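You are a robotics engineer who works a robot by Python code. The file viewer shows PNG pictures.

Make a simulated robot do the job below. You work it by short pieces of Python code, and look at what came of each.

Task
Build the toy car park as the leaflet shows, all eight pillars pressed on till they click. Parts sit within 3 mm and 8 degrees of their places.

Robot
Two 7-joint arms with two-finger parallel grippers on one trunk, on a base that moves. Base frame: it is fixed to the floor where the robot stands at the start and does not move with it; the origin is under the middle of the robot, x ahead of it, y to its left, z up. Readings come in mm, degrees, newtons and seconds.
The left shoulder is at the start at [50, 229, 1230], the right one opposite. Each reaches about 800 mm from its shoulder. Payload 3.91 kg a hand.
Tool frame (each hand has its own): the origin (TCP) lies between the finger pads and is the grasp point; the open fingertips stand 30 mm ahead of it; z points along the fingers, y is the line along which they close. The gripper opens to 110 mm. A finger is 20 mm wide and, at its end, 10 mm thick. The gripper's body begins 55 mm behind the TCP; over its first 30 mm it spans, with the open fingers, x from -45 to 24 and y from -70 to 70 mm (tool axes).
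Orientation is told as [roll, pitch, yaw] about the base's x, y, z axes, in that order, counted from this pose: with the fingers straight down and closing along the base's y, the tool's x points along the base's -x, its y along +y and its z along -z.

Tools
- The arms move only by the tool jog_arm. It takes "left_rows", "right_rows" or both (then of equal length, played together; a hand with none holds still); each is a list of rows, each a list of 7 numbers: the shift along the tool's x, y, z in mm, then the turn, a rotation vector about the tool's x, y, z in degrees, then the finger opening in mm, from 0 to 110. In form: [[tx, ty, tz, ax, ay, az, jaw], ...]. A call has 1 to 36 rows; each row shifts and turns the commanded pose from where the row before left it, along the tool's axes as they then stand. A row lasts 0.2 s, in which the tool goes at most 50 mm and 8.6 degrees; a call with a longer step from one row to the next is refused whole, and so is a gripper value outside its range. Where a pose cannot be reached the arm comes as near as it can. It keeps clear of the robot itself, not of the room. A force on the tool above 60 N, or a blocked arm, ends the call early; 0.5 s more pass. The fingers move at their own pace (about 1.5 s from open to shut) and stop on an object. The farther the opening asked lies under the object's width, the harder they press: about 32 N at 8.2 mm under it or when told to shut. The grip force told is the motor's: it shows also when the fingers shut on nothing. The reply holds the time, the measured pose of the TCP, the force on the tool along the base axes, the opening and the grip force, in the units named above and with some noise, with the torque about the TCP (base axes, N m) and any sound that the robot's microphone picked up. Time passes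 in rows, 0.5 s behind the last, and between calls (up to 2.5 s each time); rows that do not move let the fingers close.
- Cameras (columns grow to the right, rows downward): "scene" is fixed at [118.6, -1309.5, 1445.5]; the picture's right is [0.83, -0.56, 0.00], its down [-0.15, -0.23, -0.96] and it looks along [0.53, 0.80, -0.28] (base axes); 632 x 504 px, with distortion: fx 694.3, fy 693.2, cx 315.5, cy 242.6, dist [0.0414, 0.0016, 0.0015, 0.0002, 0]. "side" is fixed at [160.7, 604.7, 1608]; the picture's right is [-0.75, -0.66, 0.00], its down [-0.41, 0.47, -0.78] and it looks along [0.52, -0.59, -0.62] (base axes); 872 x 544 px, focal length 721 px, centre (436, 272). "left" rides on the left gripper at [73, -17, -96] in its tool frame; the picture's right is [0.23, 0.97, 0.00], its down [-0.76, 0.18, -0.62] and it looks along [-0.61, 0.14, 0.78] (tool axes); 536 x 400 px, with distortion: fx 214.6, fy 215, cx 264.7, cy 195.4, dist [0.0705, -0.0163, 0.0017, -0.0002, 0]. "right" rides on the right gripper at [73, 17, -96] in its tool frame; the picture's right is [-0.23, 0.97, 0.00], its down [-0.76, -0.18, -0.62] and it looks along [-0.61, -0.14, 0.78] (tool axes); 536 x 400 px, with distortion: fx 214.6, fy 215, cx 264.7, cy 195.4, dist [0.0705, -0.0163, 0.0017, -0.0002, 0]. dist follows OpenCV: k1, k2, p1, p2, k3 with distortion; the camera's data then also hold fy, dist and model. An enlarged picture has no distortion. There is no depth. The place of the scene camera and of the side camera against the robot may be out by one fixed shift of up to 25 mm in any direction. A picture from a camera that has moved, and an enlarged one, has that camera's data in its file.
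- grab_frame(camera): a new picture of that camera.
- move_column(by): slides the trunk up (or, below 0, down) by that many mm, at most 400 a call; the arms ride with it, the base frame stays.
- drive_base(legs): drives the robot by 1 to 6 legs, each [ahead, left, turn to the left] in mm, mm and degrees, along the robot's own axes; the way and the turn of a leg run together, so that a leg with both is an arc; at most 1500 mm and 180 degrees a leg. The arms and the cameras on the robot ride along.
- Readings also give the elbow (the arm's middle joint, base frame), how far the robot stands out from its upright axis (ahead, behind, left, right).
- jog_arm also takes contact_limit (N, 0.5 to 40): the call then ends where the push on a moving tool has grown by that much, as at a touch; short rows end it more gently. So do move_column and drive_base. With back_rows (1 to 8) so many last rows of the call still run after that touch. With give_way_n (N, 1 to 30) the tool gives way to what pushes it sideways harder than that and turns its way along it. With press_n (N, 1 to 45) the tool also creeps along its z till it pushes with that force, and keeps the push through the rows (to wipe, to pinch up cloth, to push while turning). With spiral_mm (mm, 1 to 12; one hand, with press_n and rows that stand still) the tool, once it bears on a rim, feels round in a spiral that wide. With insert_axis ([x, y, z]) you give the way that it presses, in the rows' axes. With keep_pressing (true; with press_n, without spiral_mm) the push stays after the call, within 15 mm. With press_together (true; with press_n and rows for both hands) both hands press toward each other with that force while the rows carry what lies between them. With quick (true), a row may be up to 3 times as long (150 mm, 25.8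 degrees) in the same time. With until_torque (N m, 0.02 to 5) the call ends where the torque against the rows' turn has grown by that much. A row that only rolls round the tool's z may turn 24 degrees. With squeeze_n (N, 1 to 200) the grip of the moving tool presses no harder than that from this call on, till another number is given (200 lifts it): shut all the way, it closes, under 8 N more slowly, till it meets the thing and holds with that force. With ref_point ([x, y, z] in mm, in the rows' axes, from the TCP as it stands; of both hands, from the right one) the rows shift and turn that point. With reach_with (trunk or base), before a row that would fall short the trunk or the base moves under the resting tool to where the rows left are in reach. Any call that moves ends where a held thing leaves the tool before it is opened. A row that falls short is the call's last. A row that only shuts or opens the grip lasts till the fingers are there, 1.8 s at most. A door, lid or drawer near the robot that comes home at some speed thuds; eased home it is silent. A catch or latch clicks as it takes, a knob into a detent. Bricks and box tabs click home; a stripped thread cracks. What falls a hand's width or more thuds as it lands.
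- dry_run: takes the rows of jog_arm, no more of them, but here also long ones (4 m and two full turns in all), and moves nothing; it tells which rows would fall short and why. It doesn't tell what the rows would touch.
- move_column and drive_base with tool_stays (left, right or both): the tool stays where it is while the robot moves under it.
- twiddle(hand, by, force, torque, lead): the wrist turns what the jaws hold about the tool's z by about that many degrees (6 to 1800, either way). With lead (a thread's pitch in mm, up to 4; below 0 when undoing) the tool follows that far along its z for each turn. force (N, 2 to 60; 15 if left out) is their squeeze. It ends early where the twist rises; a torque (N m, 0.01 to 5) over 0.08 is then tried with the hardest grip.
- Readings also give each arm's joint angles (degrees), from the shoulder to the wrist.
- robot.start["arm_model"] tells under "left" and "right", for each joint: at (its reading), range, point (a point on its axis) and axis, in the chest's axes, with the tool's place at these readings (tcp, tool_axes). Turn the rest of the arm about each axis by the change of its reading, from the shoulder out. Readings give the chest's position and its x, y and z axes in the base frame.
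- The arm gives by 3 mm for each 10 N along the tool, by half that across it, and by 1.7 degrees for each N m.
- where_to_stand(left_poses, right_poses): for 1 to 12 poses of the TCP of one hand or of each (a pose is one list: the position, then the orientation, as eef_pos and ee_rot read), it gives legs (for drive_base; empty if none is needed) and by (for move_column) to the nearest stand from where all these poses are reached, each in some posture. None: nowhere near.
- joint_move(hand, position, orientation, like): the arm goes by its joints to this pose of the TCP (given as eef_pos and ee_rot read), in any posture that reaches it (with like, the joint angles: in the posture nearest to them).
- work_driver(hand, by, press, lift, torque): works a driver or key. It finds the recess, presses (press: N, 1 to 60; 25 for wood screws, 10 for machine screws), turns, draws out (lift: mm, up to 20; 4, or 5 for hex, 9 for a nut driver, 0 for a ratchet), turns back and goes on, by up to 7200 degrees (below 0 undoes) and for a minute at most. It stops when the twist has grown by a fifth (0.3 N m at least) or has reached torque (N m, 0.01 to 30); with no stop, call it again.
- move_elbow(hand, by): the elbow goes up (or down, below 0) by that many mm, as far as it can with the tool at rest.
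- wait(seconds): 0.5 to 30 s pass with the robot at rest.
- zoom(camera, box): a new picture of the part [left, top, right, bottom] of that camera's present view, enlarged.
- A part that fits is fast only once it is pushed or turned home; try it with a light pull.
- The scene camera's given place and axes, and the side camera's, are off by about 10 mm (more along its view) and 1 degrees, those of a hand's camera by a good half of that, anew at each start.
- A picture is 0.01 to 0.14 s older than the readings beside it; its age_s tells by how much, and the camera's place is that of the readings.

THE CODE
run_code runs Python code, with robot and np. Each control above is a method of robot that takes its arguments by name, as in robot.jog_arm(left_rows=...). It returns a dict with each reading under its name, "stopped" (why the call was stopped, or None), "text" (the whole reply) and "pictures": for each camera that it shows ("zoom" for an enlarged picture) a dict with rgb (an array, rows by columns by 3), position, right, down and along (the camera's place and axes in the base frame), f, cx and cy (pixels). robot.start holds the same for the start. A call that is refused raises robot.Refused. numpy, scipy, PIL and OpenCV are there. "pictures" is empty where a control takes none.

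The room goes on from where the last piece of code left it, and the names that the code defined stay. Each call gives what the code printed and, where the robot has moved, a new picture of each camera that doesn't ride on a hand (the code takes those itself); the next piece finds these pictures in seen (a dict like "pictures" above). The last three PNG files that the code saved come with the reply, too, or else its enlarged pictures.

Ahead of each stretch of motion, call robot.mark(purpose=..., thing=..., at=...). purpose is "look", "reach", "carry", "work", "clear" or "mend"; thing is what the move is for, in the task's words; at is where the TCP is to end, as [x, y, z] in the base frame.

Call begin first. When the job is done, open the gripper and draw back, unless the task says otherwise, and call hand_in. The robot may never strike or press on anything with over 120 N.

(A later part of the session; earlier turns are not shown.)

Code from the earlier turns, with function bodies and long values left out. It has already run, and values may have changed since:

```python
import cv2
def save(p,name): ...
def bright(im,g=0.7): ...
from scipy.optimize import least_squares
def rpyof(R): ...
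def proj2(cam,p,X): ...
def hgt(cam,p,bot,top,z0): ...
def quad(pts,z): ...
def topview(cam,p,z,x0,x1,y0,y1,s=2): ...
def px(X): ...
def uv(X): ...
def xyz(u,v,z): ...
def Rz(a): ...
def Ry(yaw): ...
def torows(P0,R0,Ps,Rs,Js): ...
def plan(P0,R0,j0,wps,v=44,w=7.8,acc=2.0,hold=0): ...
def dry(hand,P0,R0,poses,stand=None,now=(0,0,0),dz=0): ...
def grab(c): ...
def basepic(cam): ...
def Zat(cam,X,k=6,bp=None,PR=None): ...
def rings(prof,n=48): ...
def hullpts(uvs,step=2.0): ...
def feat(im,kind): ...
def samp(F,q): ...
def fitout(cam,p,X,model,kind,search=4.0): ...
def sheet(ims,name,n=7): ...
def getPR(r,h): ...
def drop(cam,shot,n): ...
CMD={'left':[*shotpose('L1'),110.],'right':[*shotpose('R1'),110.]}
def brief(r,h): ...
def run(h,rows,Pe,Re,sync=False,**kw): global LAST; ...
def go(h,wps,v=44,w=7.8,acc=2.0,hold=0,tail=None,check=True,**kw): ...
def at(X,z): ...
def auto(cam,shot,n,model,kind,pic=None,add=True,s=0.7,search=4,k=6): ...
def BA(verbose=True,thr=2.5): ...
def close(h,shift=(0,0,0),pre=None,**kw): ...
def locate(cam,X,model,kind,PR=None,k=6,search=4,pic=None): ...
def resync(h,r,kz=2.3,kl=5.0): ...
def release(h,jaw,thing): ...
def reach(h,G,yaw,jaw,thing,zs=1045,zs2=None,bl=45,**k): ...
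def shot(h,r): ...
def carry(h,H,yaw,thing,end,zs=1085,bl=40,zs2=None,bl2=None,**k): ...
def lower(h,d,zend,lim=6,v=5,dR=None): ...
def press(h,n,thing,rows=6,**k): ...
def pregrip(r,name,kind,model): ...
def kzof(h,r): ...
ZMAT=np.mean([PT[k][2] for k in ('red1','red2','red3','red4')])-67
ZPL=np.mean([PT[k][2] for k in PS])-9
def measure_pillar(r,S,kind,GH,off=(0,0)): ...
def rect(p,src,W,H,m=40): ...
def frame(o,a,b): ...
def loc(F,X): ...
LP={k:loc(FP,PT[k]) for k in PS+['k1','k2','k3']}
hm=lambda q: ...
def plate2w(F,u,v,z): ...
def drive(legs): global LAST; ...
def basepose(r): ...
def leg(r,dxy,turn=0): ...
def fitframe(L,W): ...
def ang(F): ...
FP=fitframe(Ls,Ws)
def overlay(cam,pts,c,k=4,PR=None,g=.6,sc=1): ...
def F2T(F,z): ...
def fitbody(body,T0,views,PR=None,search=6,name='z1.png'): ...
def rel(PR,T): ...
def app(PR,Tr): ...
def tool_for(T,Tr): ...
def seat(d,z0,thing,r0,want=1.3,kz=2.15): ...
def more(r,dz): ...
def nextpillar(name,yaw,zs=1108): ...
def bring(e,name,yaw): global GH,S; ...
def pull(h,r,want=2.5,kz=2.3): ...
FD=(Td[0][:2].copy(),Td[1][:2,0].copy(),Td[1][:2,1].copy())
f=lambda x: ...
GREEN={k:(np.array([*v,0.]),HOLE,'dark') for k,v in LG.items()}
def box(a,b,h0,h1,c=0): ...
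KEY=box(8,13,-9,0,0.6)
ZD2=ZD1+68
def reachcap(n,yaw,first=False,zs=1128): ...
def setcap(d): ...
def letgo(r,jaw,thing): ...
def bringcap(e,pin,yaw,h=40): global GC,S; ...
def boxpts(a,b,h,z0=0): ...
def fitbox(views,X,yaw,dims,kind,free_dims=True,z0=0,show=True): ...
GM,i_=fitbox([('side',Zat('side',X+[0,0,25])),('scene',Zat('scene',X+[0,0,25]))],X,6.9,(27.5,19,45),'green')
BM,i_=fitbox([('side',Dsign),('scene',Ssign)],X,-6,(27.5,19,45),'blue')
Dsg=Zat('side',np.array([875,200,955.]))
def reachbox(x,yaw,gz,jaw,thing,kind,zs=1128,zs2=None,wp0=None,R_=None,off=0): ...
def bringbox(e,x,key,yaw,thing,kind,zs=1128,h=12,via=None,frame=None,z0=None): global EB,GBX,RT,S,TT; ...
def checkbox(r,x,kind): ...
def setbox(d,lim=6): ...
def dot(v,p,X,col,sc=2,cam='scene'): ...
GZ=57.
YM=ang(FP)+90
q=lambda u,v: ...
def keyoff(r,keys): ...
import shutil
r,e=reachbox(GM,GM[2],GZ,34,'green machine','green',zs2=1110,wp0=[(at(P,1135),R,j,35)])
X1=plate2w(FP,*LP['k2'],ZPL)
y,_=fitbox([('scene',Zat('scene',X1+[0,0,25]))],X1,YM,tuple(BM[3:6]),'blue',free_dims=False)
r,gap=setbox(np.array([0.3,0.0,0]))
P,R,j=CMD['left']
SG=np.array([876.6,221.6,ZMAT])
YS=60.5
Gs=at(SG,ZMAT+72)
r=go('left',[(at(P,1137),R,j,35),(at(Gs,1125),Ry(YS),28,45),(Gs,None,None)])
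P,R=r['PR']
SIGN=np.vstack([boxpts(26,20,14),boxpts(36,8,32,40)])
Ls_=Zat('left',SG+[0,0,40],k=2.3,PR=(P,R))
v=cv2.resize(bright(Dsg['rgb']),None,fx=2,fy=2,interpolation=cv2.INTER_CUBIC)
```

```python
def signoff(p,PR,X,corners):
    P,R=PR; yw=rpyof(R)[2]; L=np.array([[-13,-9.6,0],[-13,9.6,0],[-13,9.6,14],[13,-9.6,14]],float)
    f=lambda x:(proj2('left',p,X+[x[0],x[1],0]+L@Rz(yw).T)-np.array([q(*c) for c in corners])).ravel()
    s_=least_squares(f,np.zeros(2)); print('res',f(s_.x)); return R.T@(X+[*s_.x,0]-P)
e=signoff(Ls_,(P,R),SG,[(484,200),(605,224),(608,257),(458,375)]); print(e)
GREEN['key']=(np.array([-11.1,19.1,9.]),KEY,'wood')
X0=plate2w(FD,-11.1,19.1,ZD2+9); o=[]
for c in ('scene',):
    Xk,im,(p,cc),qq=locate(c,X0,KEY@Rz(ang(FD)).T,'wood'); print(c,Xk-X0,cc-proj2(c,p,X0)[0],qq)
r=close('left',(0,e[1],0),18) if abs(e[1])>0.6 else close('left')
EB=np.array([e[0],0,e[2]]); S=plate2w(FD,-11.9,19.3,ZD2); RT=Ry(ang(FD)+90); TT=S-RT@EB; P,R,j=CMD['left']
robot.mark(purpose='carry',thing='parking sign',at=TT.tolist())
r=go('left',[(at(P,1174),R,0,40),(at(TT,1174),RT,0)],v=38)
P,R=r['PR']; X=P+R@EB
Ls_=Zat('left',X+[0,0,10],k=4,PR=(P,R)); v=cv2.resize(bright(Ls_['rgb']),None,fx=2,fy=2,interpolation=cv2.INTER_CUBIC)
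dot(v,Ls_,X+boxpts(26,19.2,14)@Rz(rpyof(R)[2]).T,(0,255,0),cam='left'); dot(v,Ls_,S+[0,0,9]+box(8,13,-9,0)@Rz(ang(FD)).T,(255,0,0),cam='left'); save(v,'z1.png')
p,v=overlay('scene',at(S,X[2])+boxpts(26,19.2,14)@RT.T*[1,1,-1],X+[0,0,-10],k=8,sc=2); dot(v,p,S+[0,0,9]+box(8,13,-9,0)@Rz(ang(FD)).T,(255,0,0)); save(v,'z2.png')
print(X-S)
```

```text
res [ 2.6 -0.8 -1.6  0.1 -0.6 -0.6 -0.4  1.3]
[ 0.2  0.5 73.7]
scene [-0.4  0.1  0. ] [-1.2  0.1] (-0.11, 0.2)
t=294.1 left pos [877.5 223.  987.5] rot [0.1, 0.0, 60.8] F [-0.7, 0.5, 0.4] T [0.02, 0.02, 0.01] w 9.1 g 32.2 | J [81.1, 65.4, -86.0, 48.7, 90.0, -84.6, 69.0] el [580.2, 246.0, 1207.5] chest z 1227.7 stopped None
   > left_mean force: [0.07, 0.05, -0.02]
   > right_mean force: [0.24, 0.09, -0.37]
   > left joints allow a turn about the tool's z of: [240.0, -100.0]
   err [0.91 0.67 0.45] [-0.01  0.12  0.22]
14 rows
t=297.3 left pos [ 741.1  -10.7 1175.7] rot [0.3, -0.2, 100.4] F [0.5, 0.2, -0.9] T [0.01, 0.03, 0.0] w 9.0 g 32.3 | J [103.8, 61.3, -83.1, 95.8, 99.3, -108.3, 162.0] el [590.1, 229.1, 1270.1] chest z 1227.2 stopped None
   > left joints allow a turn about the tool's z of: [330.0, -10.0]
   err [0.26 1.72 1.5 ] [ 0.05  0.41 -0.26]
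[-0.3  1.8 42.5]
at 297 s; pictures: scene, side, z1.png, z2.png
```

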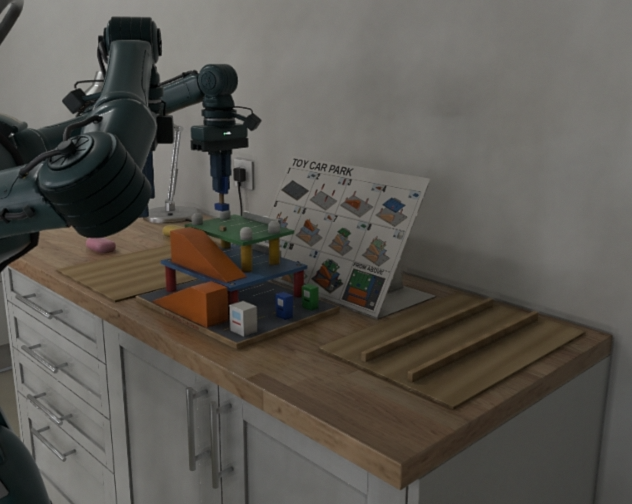

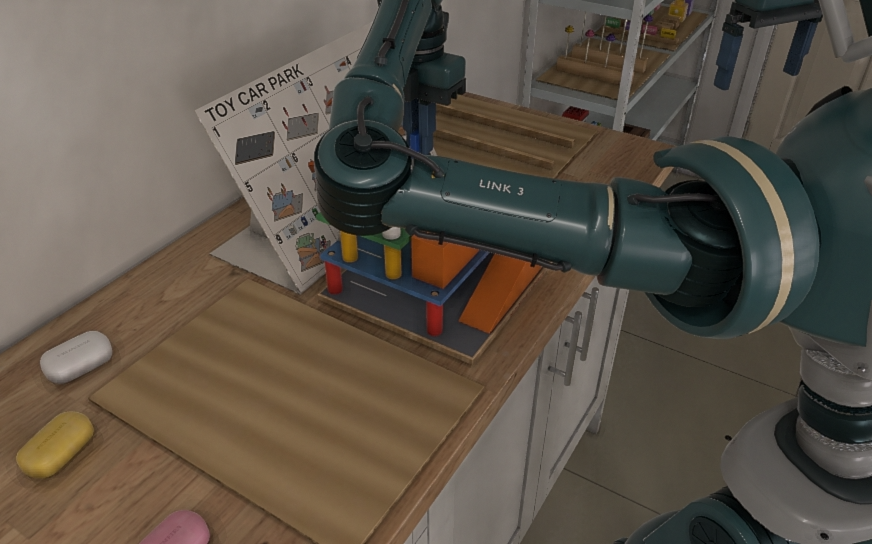

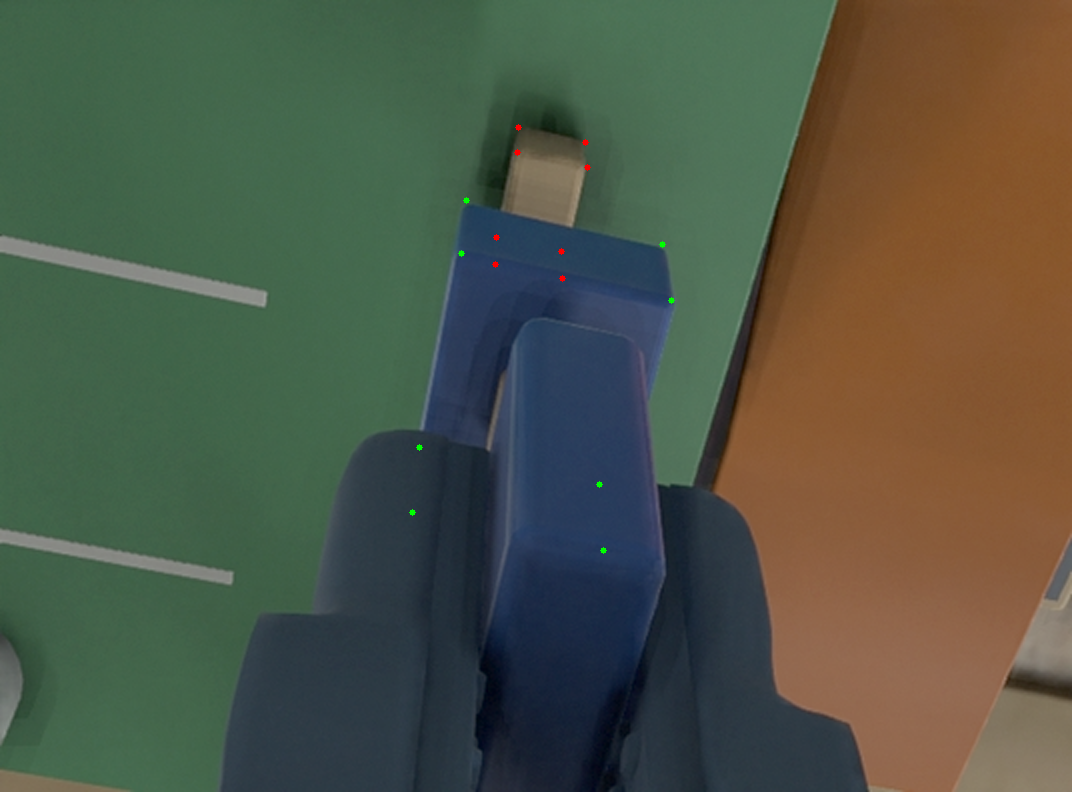

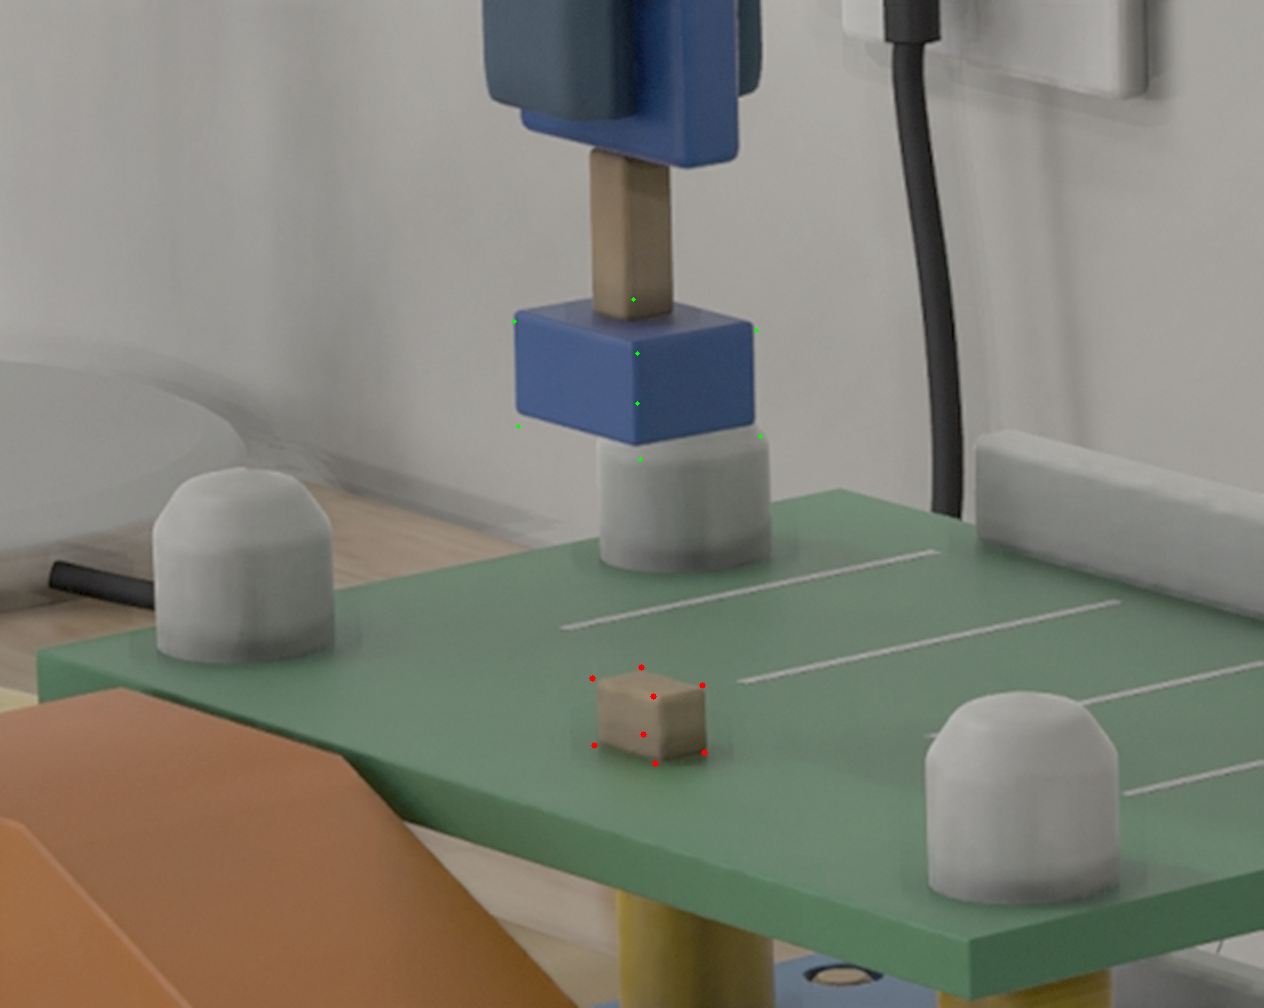

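```python
robot.mark(purpose='carry',thing='parking sign',at=TT.tolist())
r,gap=setbox(np.array([0.4,-1.1,0]))
print(r['text'])
```

```text
15 rows
t=300.5 left pos [ 742.5  -13.1 1132.8] rot [0.3, -0.2, 100.3] F [0.0, 0.5, 0.1] T [0.03, 0.02, 0.0] w 9.0 g 31.7 | J [98.8, 63.0, -84.3, 98.7, 96.5, -102.9, 162.2] el [586.4, 237.8, 1253.0] chest z 1227.2 stopped None
   > left joints allow a turn about the tool's z of: [330.0, -10.0]
   err [ 0.81 -0.02  0.16] [ 0.06  0.41 -0.32]
gap -1.6403696209681584 [ 1.2 -1.1 -1.6]
time: 300.5
left_eef_pos: [742.5, -13.1, 1132.8]
left_ee_rot: [0.3, -0.2, 100.3]
left_contact_force: [0.0, 0.5, 0.1]
left_ft_torque: [0.03, 0.02, 0.0]
left_width: 9.0
left_gripper_force: 31.7
left_joint angles: [98.8, 63.0, -84.3, 98.7, 96.5, -102.9, 162.2]
left_elbow: [586.4, 237.8, 1253.0]
right_eef_pos: [448.9, -366.9, 1244.0]
right_ee_rot: [0.0, 0.1, -25.1]
right_contact_force: [-0.2, -0.3, 0.1]
right_ft_torque: [0.0, 0.01, 0.01]
right_width: 109.9
right_gripper_force: 0.1
right_joint angles: [102.7, 31.3, -63.1, 112.5, -65.0, 115.5, -90.4]
right_elbow: [317.7, -599.6, 1295.2]
left joints allow a turn about the tool's z of: [330.0, -10.0]
trunk travel left (down, up): [-450.0, 53.0]
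robot x, y, heading: [191.7, -124.1, -25.1]
stands out: [534.0, 295.0, 560.0, 443.0]
chest position: [190.5, -126.6, 1227.2]
chest axes: [[0.9057, -0.4238, 0.0], [0.4238, 0.9057, 0.0], [0.0, 0.0, 1.0]]
at 301 s; pictures: scene, side, z1.png
```

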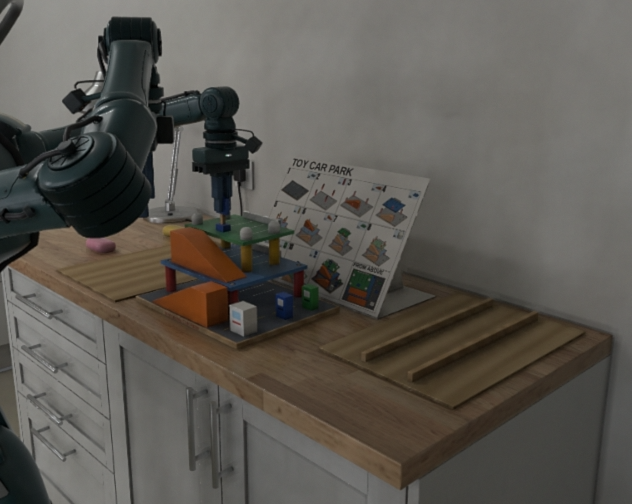

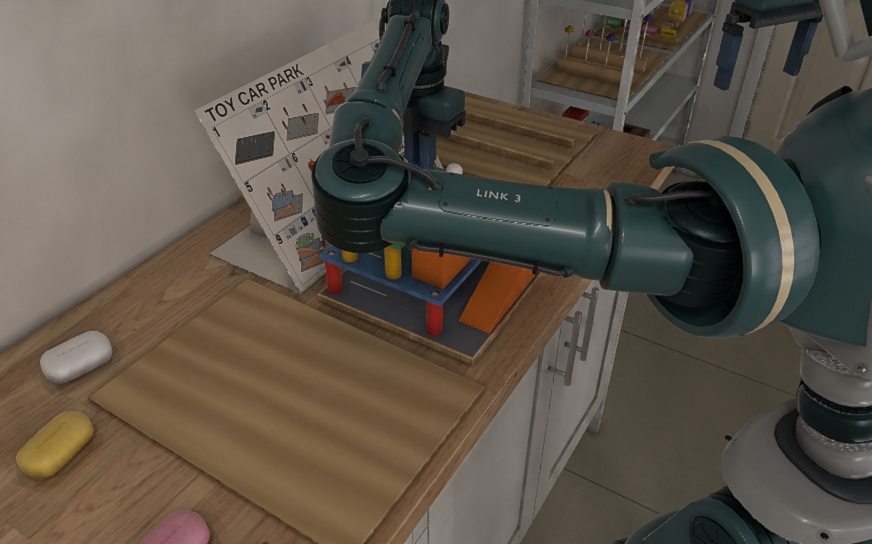

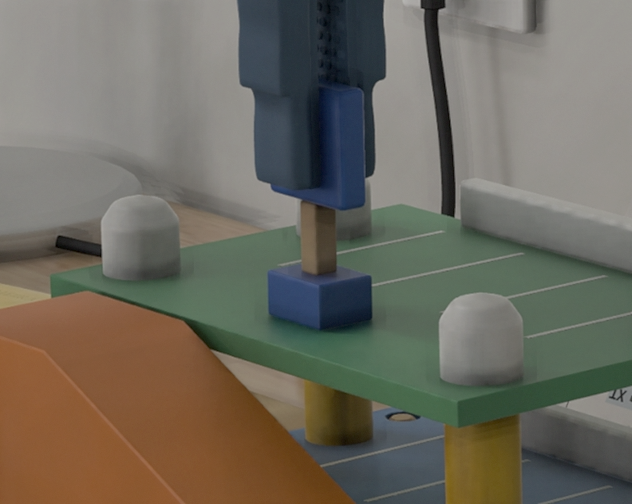

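```python
P,R,j=CMD['left']
robot.mark(purpose='carry',thing='parking sign',at=(P+[0,0,-1.5]).tolist())
r=go('left',[(P+np.array([-0.3,0.2,-2.5]),None,0)],v=1.0,acc=1,check=False,contact_limit=4)
print(r['PR'][0]-TT)
save(bright(Zat('scene',S+[0,0,20],k=7)['rgb']),'z1.png')
```

```text
4 rows
t=301.9 left pos [ 742.4  -13.  1132.8] rot [0.3, -0.1, 100.3] F [-0.4, 0.1, 1.1] T [0.01, -0.01, -0.02] w 9.0 g 32.1 | J [98.7, 63.1, -84.2, 98.8, 96.5, -102.9, 162.2] el [586.4, 237.8, 1253.0] chest z 1227.2 stopped stopped in row 4 (left hand): the force on the tool changed by as much as was asked; the commanded pose now lies on the row's line, as far along as the tool got
   > left joints allow a turn about the tool's z of: [330.0, -10.0]
   > stopped in row 4 (left hand): the force on the tool changed by as much as was asked; the commanded pose now lies on the row's line, as far along as the tool got
[ 1.1 -1.  -1.6]
at 302 s; pictures: scene, side, z1.png
```

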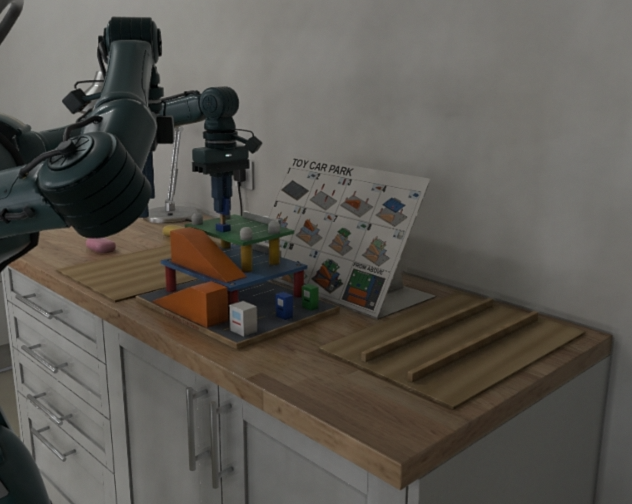

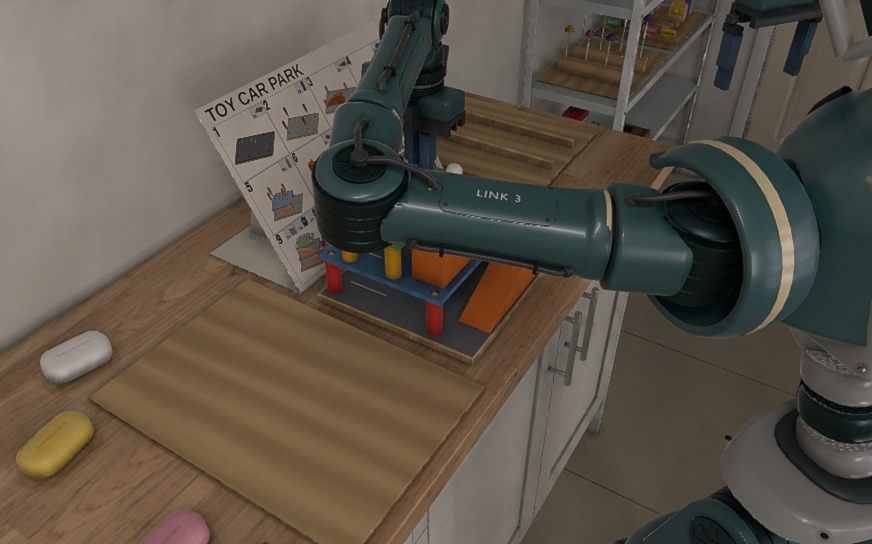

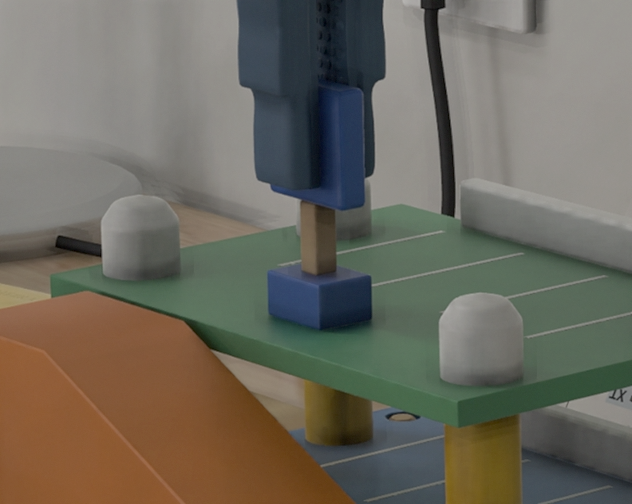

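```python
P,R,j=CMD['left']; print(P)
for end,yaw in (((600,90,1185),60),((590,120,1180),45),((600,150,1180),40)):
    wps=[(at(P,1180),None,50,8),(np.array(end,float),Ry(yaw),80)]
    try:
        rows,Po,Ro=plan(P,R,28,wps,44,7.8,2.0,0)
        print(end,len(rows),robot.dry_run(left_rows=rows)['text'])
    except Exception as e: print('E',e)
```

```text
[ 741.8  -12.8 1131.4]
(600, 90, 1185) 8 every row is in reach
(590, 120, 1180) 10 every row is in reach
(600, 150, 1180) 10 every row is in reach
at 302 s; pictures: scene, side
```

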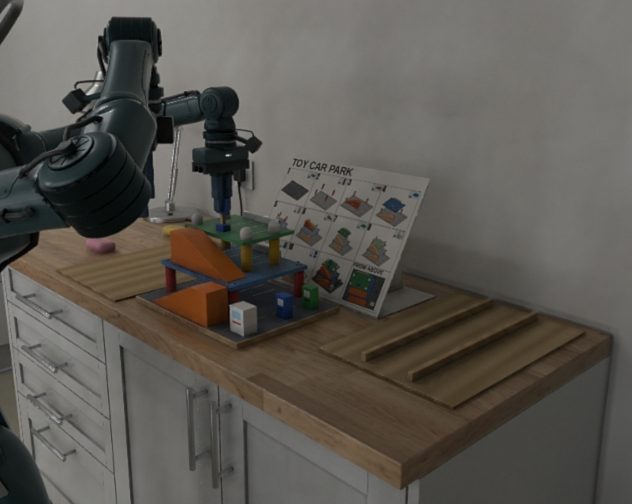

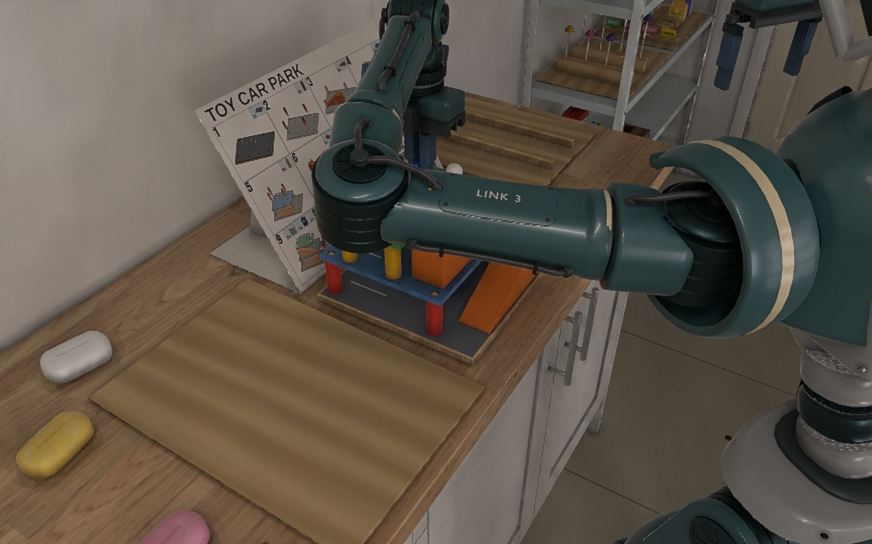

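```python
r=letgo(r,28,'parking sign')
P,R,j=CMD['left']
end=np.array([600,90,1185.])
robot.mark(purpose='clear',thing='parking sign',at=end.tolist())
r=go('left',[(at(P,1180),None,50,8),(end,Ry(60),90)],v=36)
C=S+np.array([0,0,-50.])
save(bright(Zat('scene',np.array([760,-60,1010.]),k=2.6)['rgb']),'z1.png')
save(bright(Zat('side',np.array([760,-60,1010.]),k=2.6)['rgb']),'z2.png')
save(bright(robot.grab_frame(camera='left')['pictures']['left']['rgb']),'z3.png')
```

```text
t=302.9 left pos [ 742.4  -13.  1132.8] rot [0.3, 0.0, 100.9] F [-0.5, -0.2, -0.7] T [0.01, 0.02, 0.0] w 28.1 g 0.1 | J [98.7, 63.1, -84.2, 98.8, 96.5, -102.9, 162.7] el [586.4, 237.8, 1253.0] chest z 1227.2 stopped None
   > left_mean force: [0.0, -0.15, 0.14]
   > right_mean force: [0.04, 0.01, -0.25]
   > left joints allow a turn about the tool's z of: [330.0, -10.0]
   err [-0.03  0.1   0.87] [-0.03 -0.02  0.54]
9 rows
t=305.5 left pos [ 599.5   88.4 1183. ] rot [-0.1, -0.2, 60.2] F [-0.1, 0.5, 0.4] T [-0.02, 0.01, -0.01] w 90.3 g 0.0 | J [104.4, 89.4, -71.6, 127.6, 111.4, -115.3, 128.4] el [478.9, 330.8, 1239.0] chest z 1227.2 stopped None
   > left joints allow a turn about the tool's z of: [300.0, -40.0]
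   err [-1.63 -0.93 -1.87] [ 0.13 -0.22  0.24]
at 305 s; pictures: scene, side, z1.png, z2.png, z3.png
```

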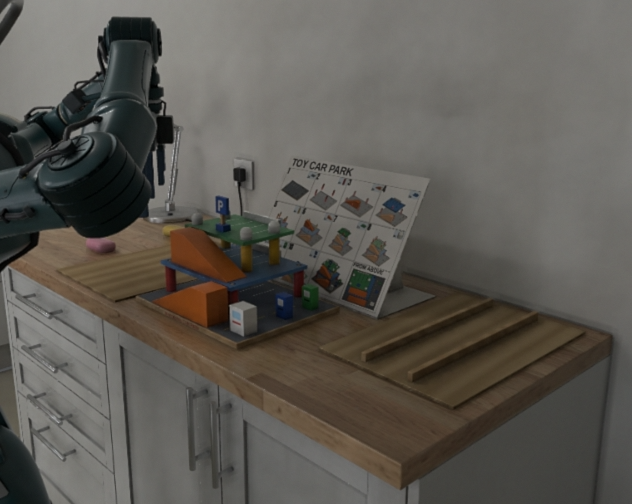

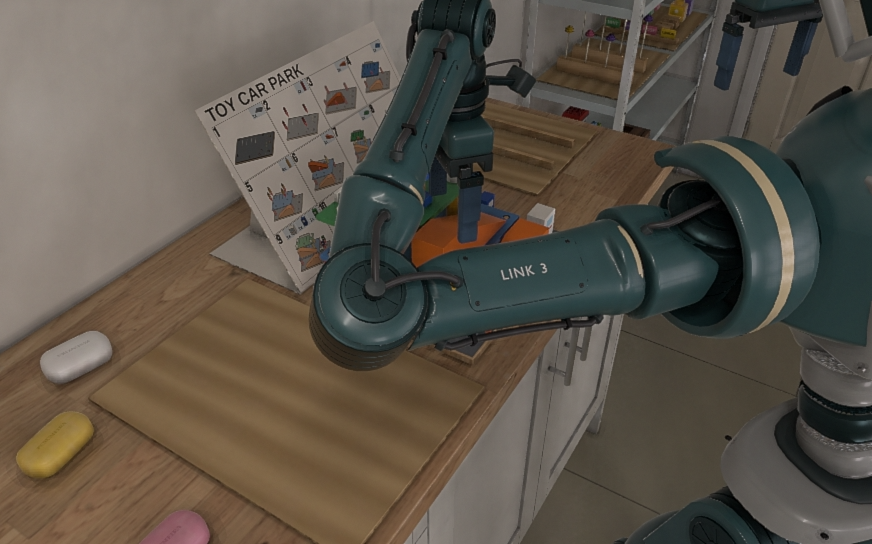

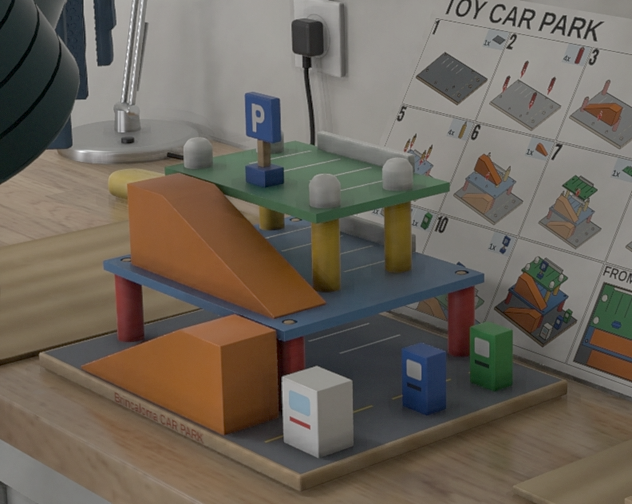

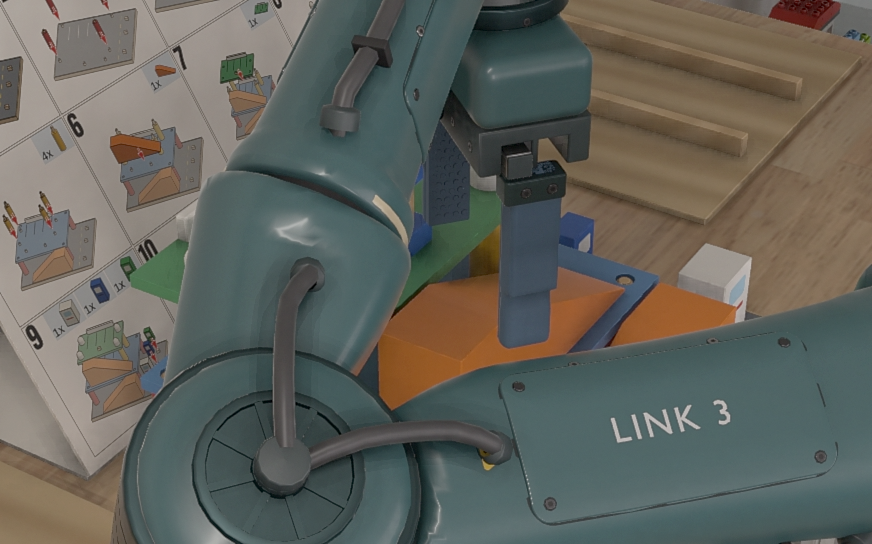

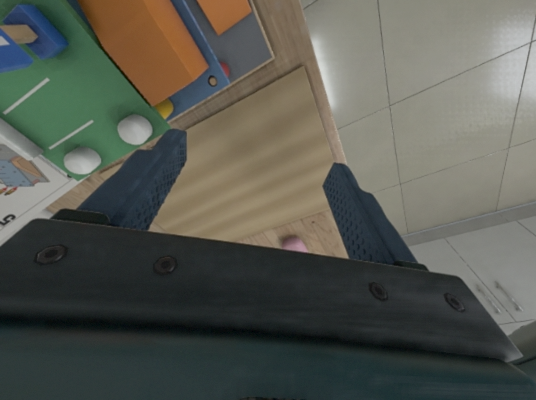

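```python
save(bright(robot.zoom(camera='scene',box=[300,240,400,320])['pictures']['zoom']['rgb']),'z1.png')
save(bright(robot.zoom(camera='scene',box=[180,185,300,281])['pictures']['zoom']['rgb']),'z2.png')
save(bright(robot.zoom(camera='scene',box=[195,250,335,355])['pictures']['zoom']['rgb']),'z3.png')
```

```text
at 305 s; pictures: z1.png, z2.png, z3.png
```

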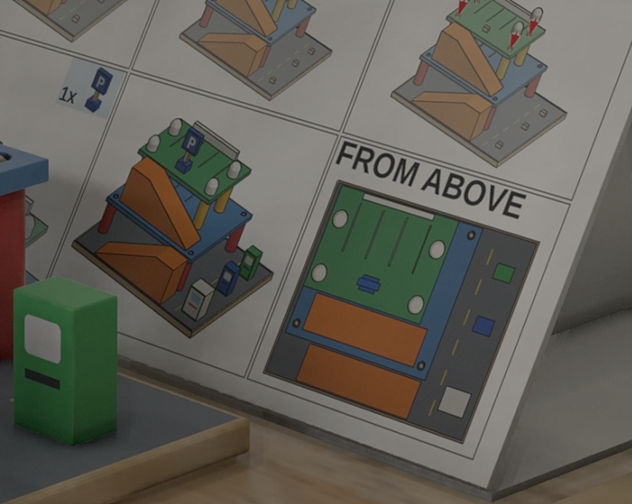

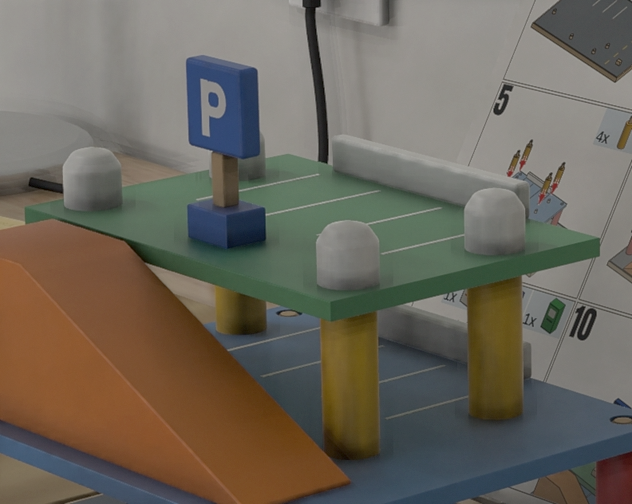

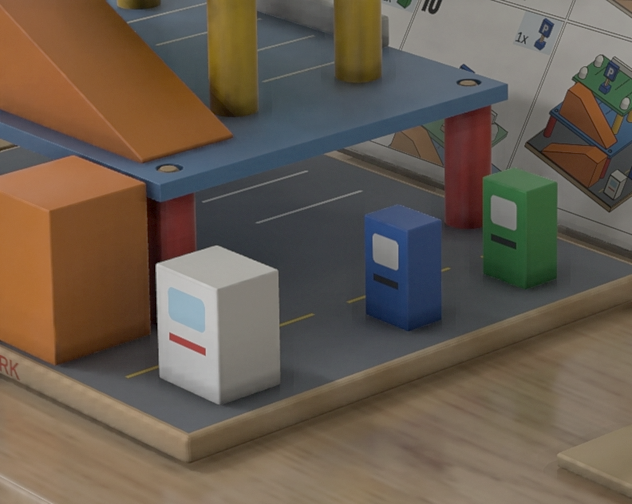

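Request:
hand_in()

```text
Handed in.
```

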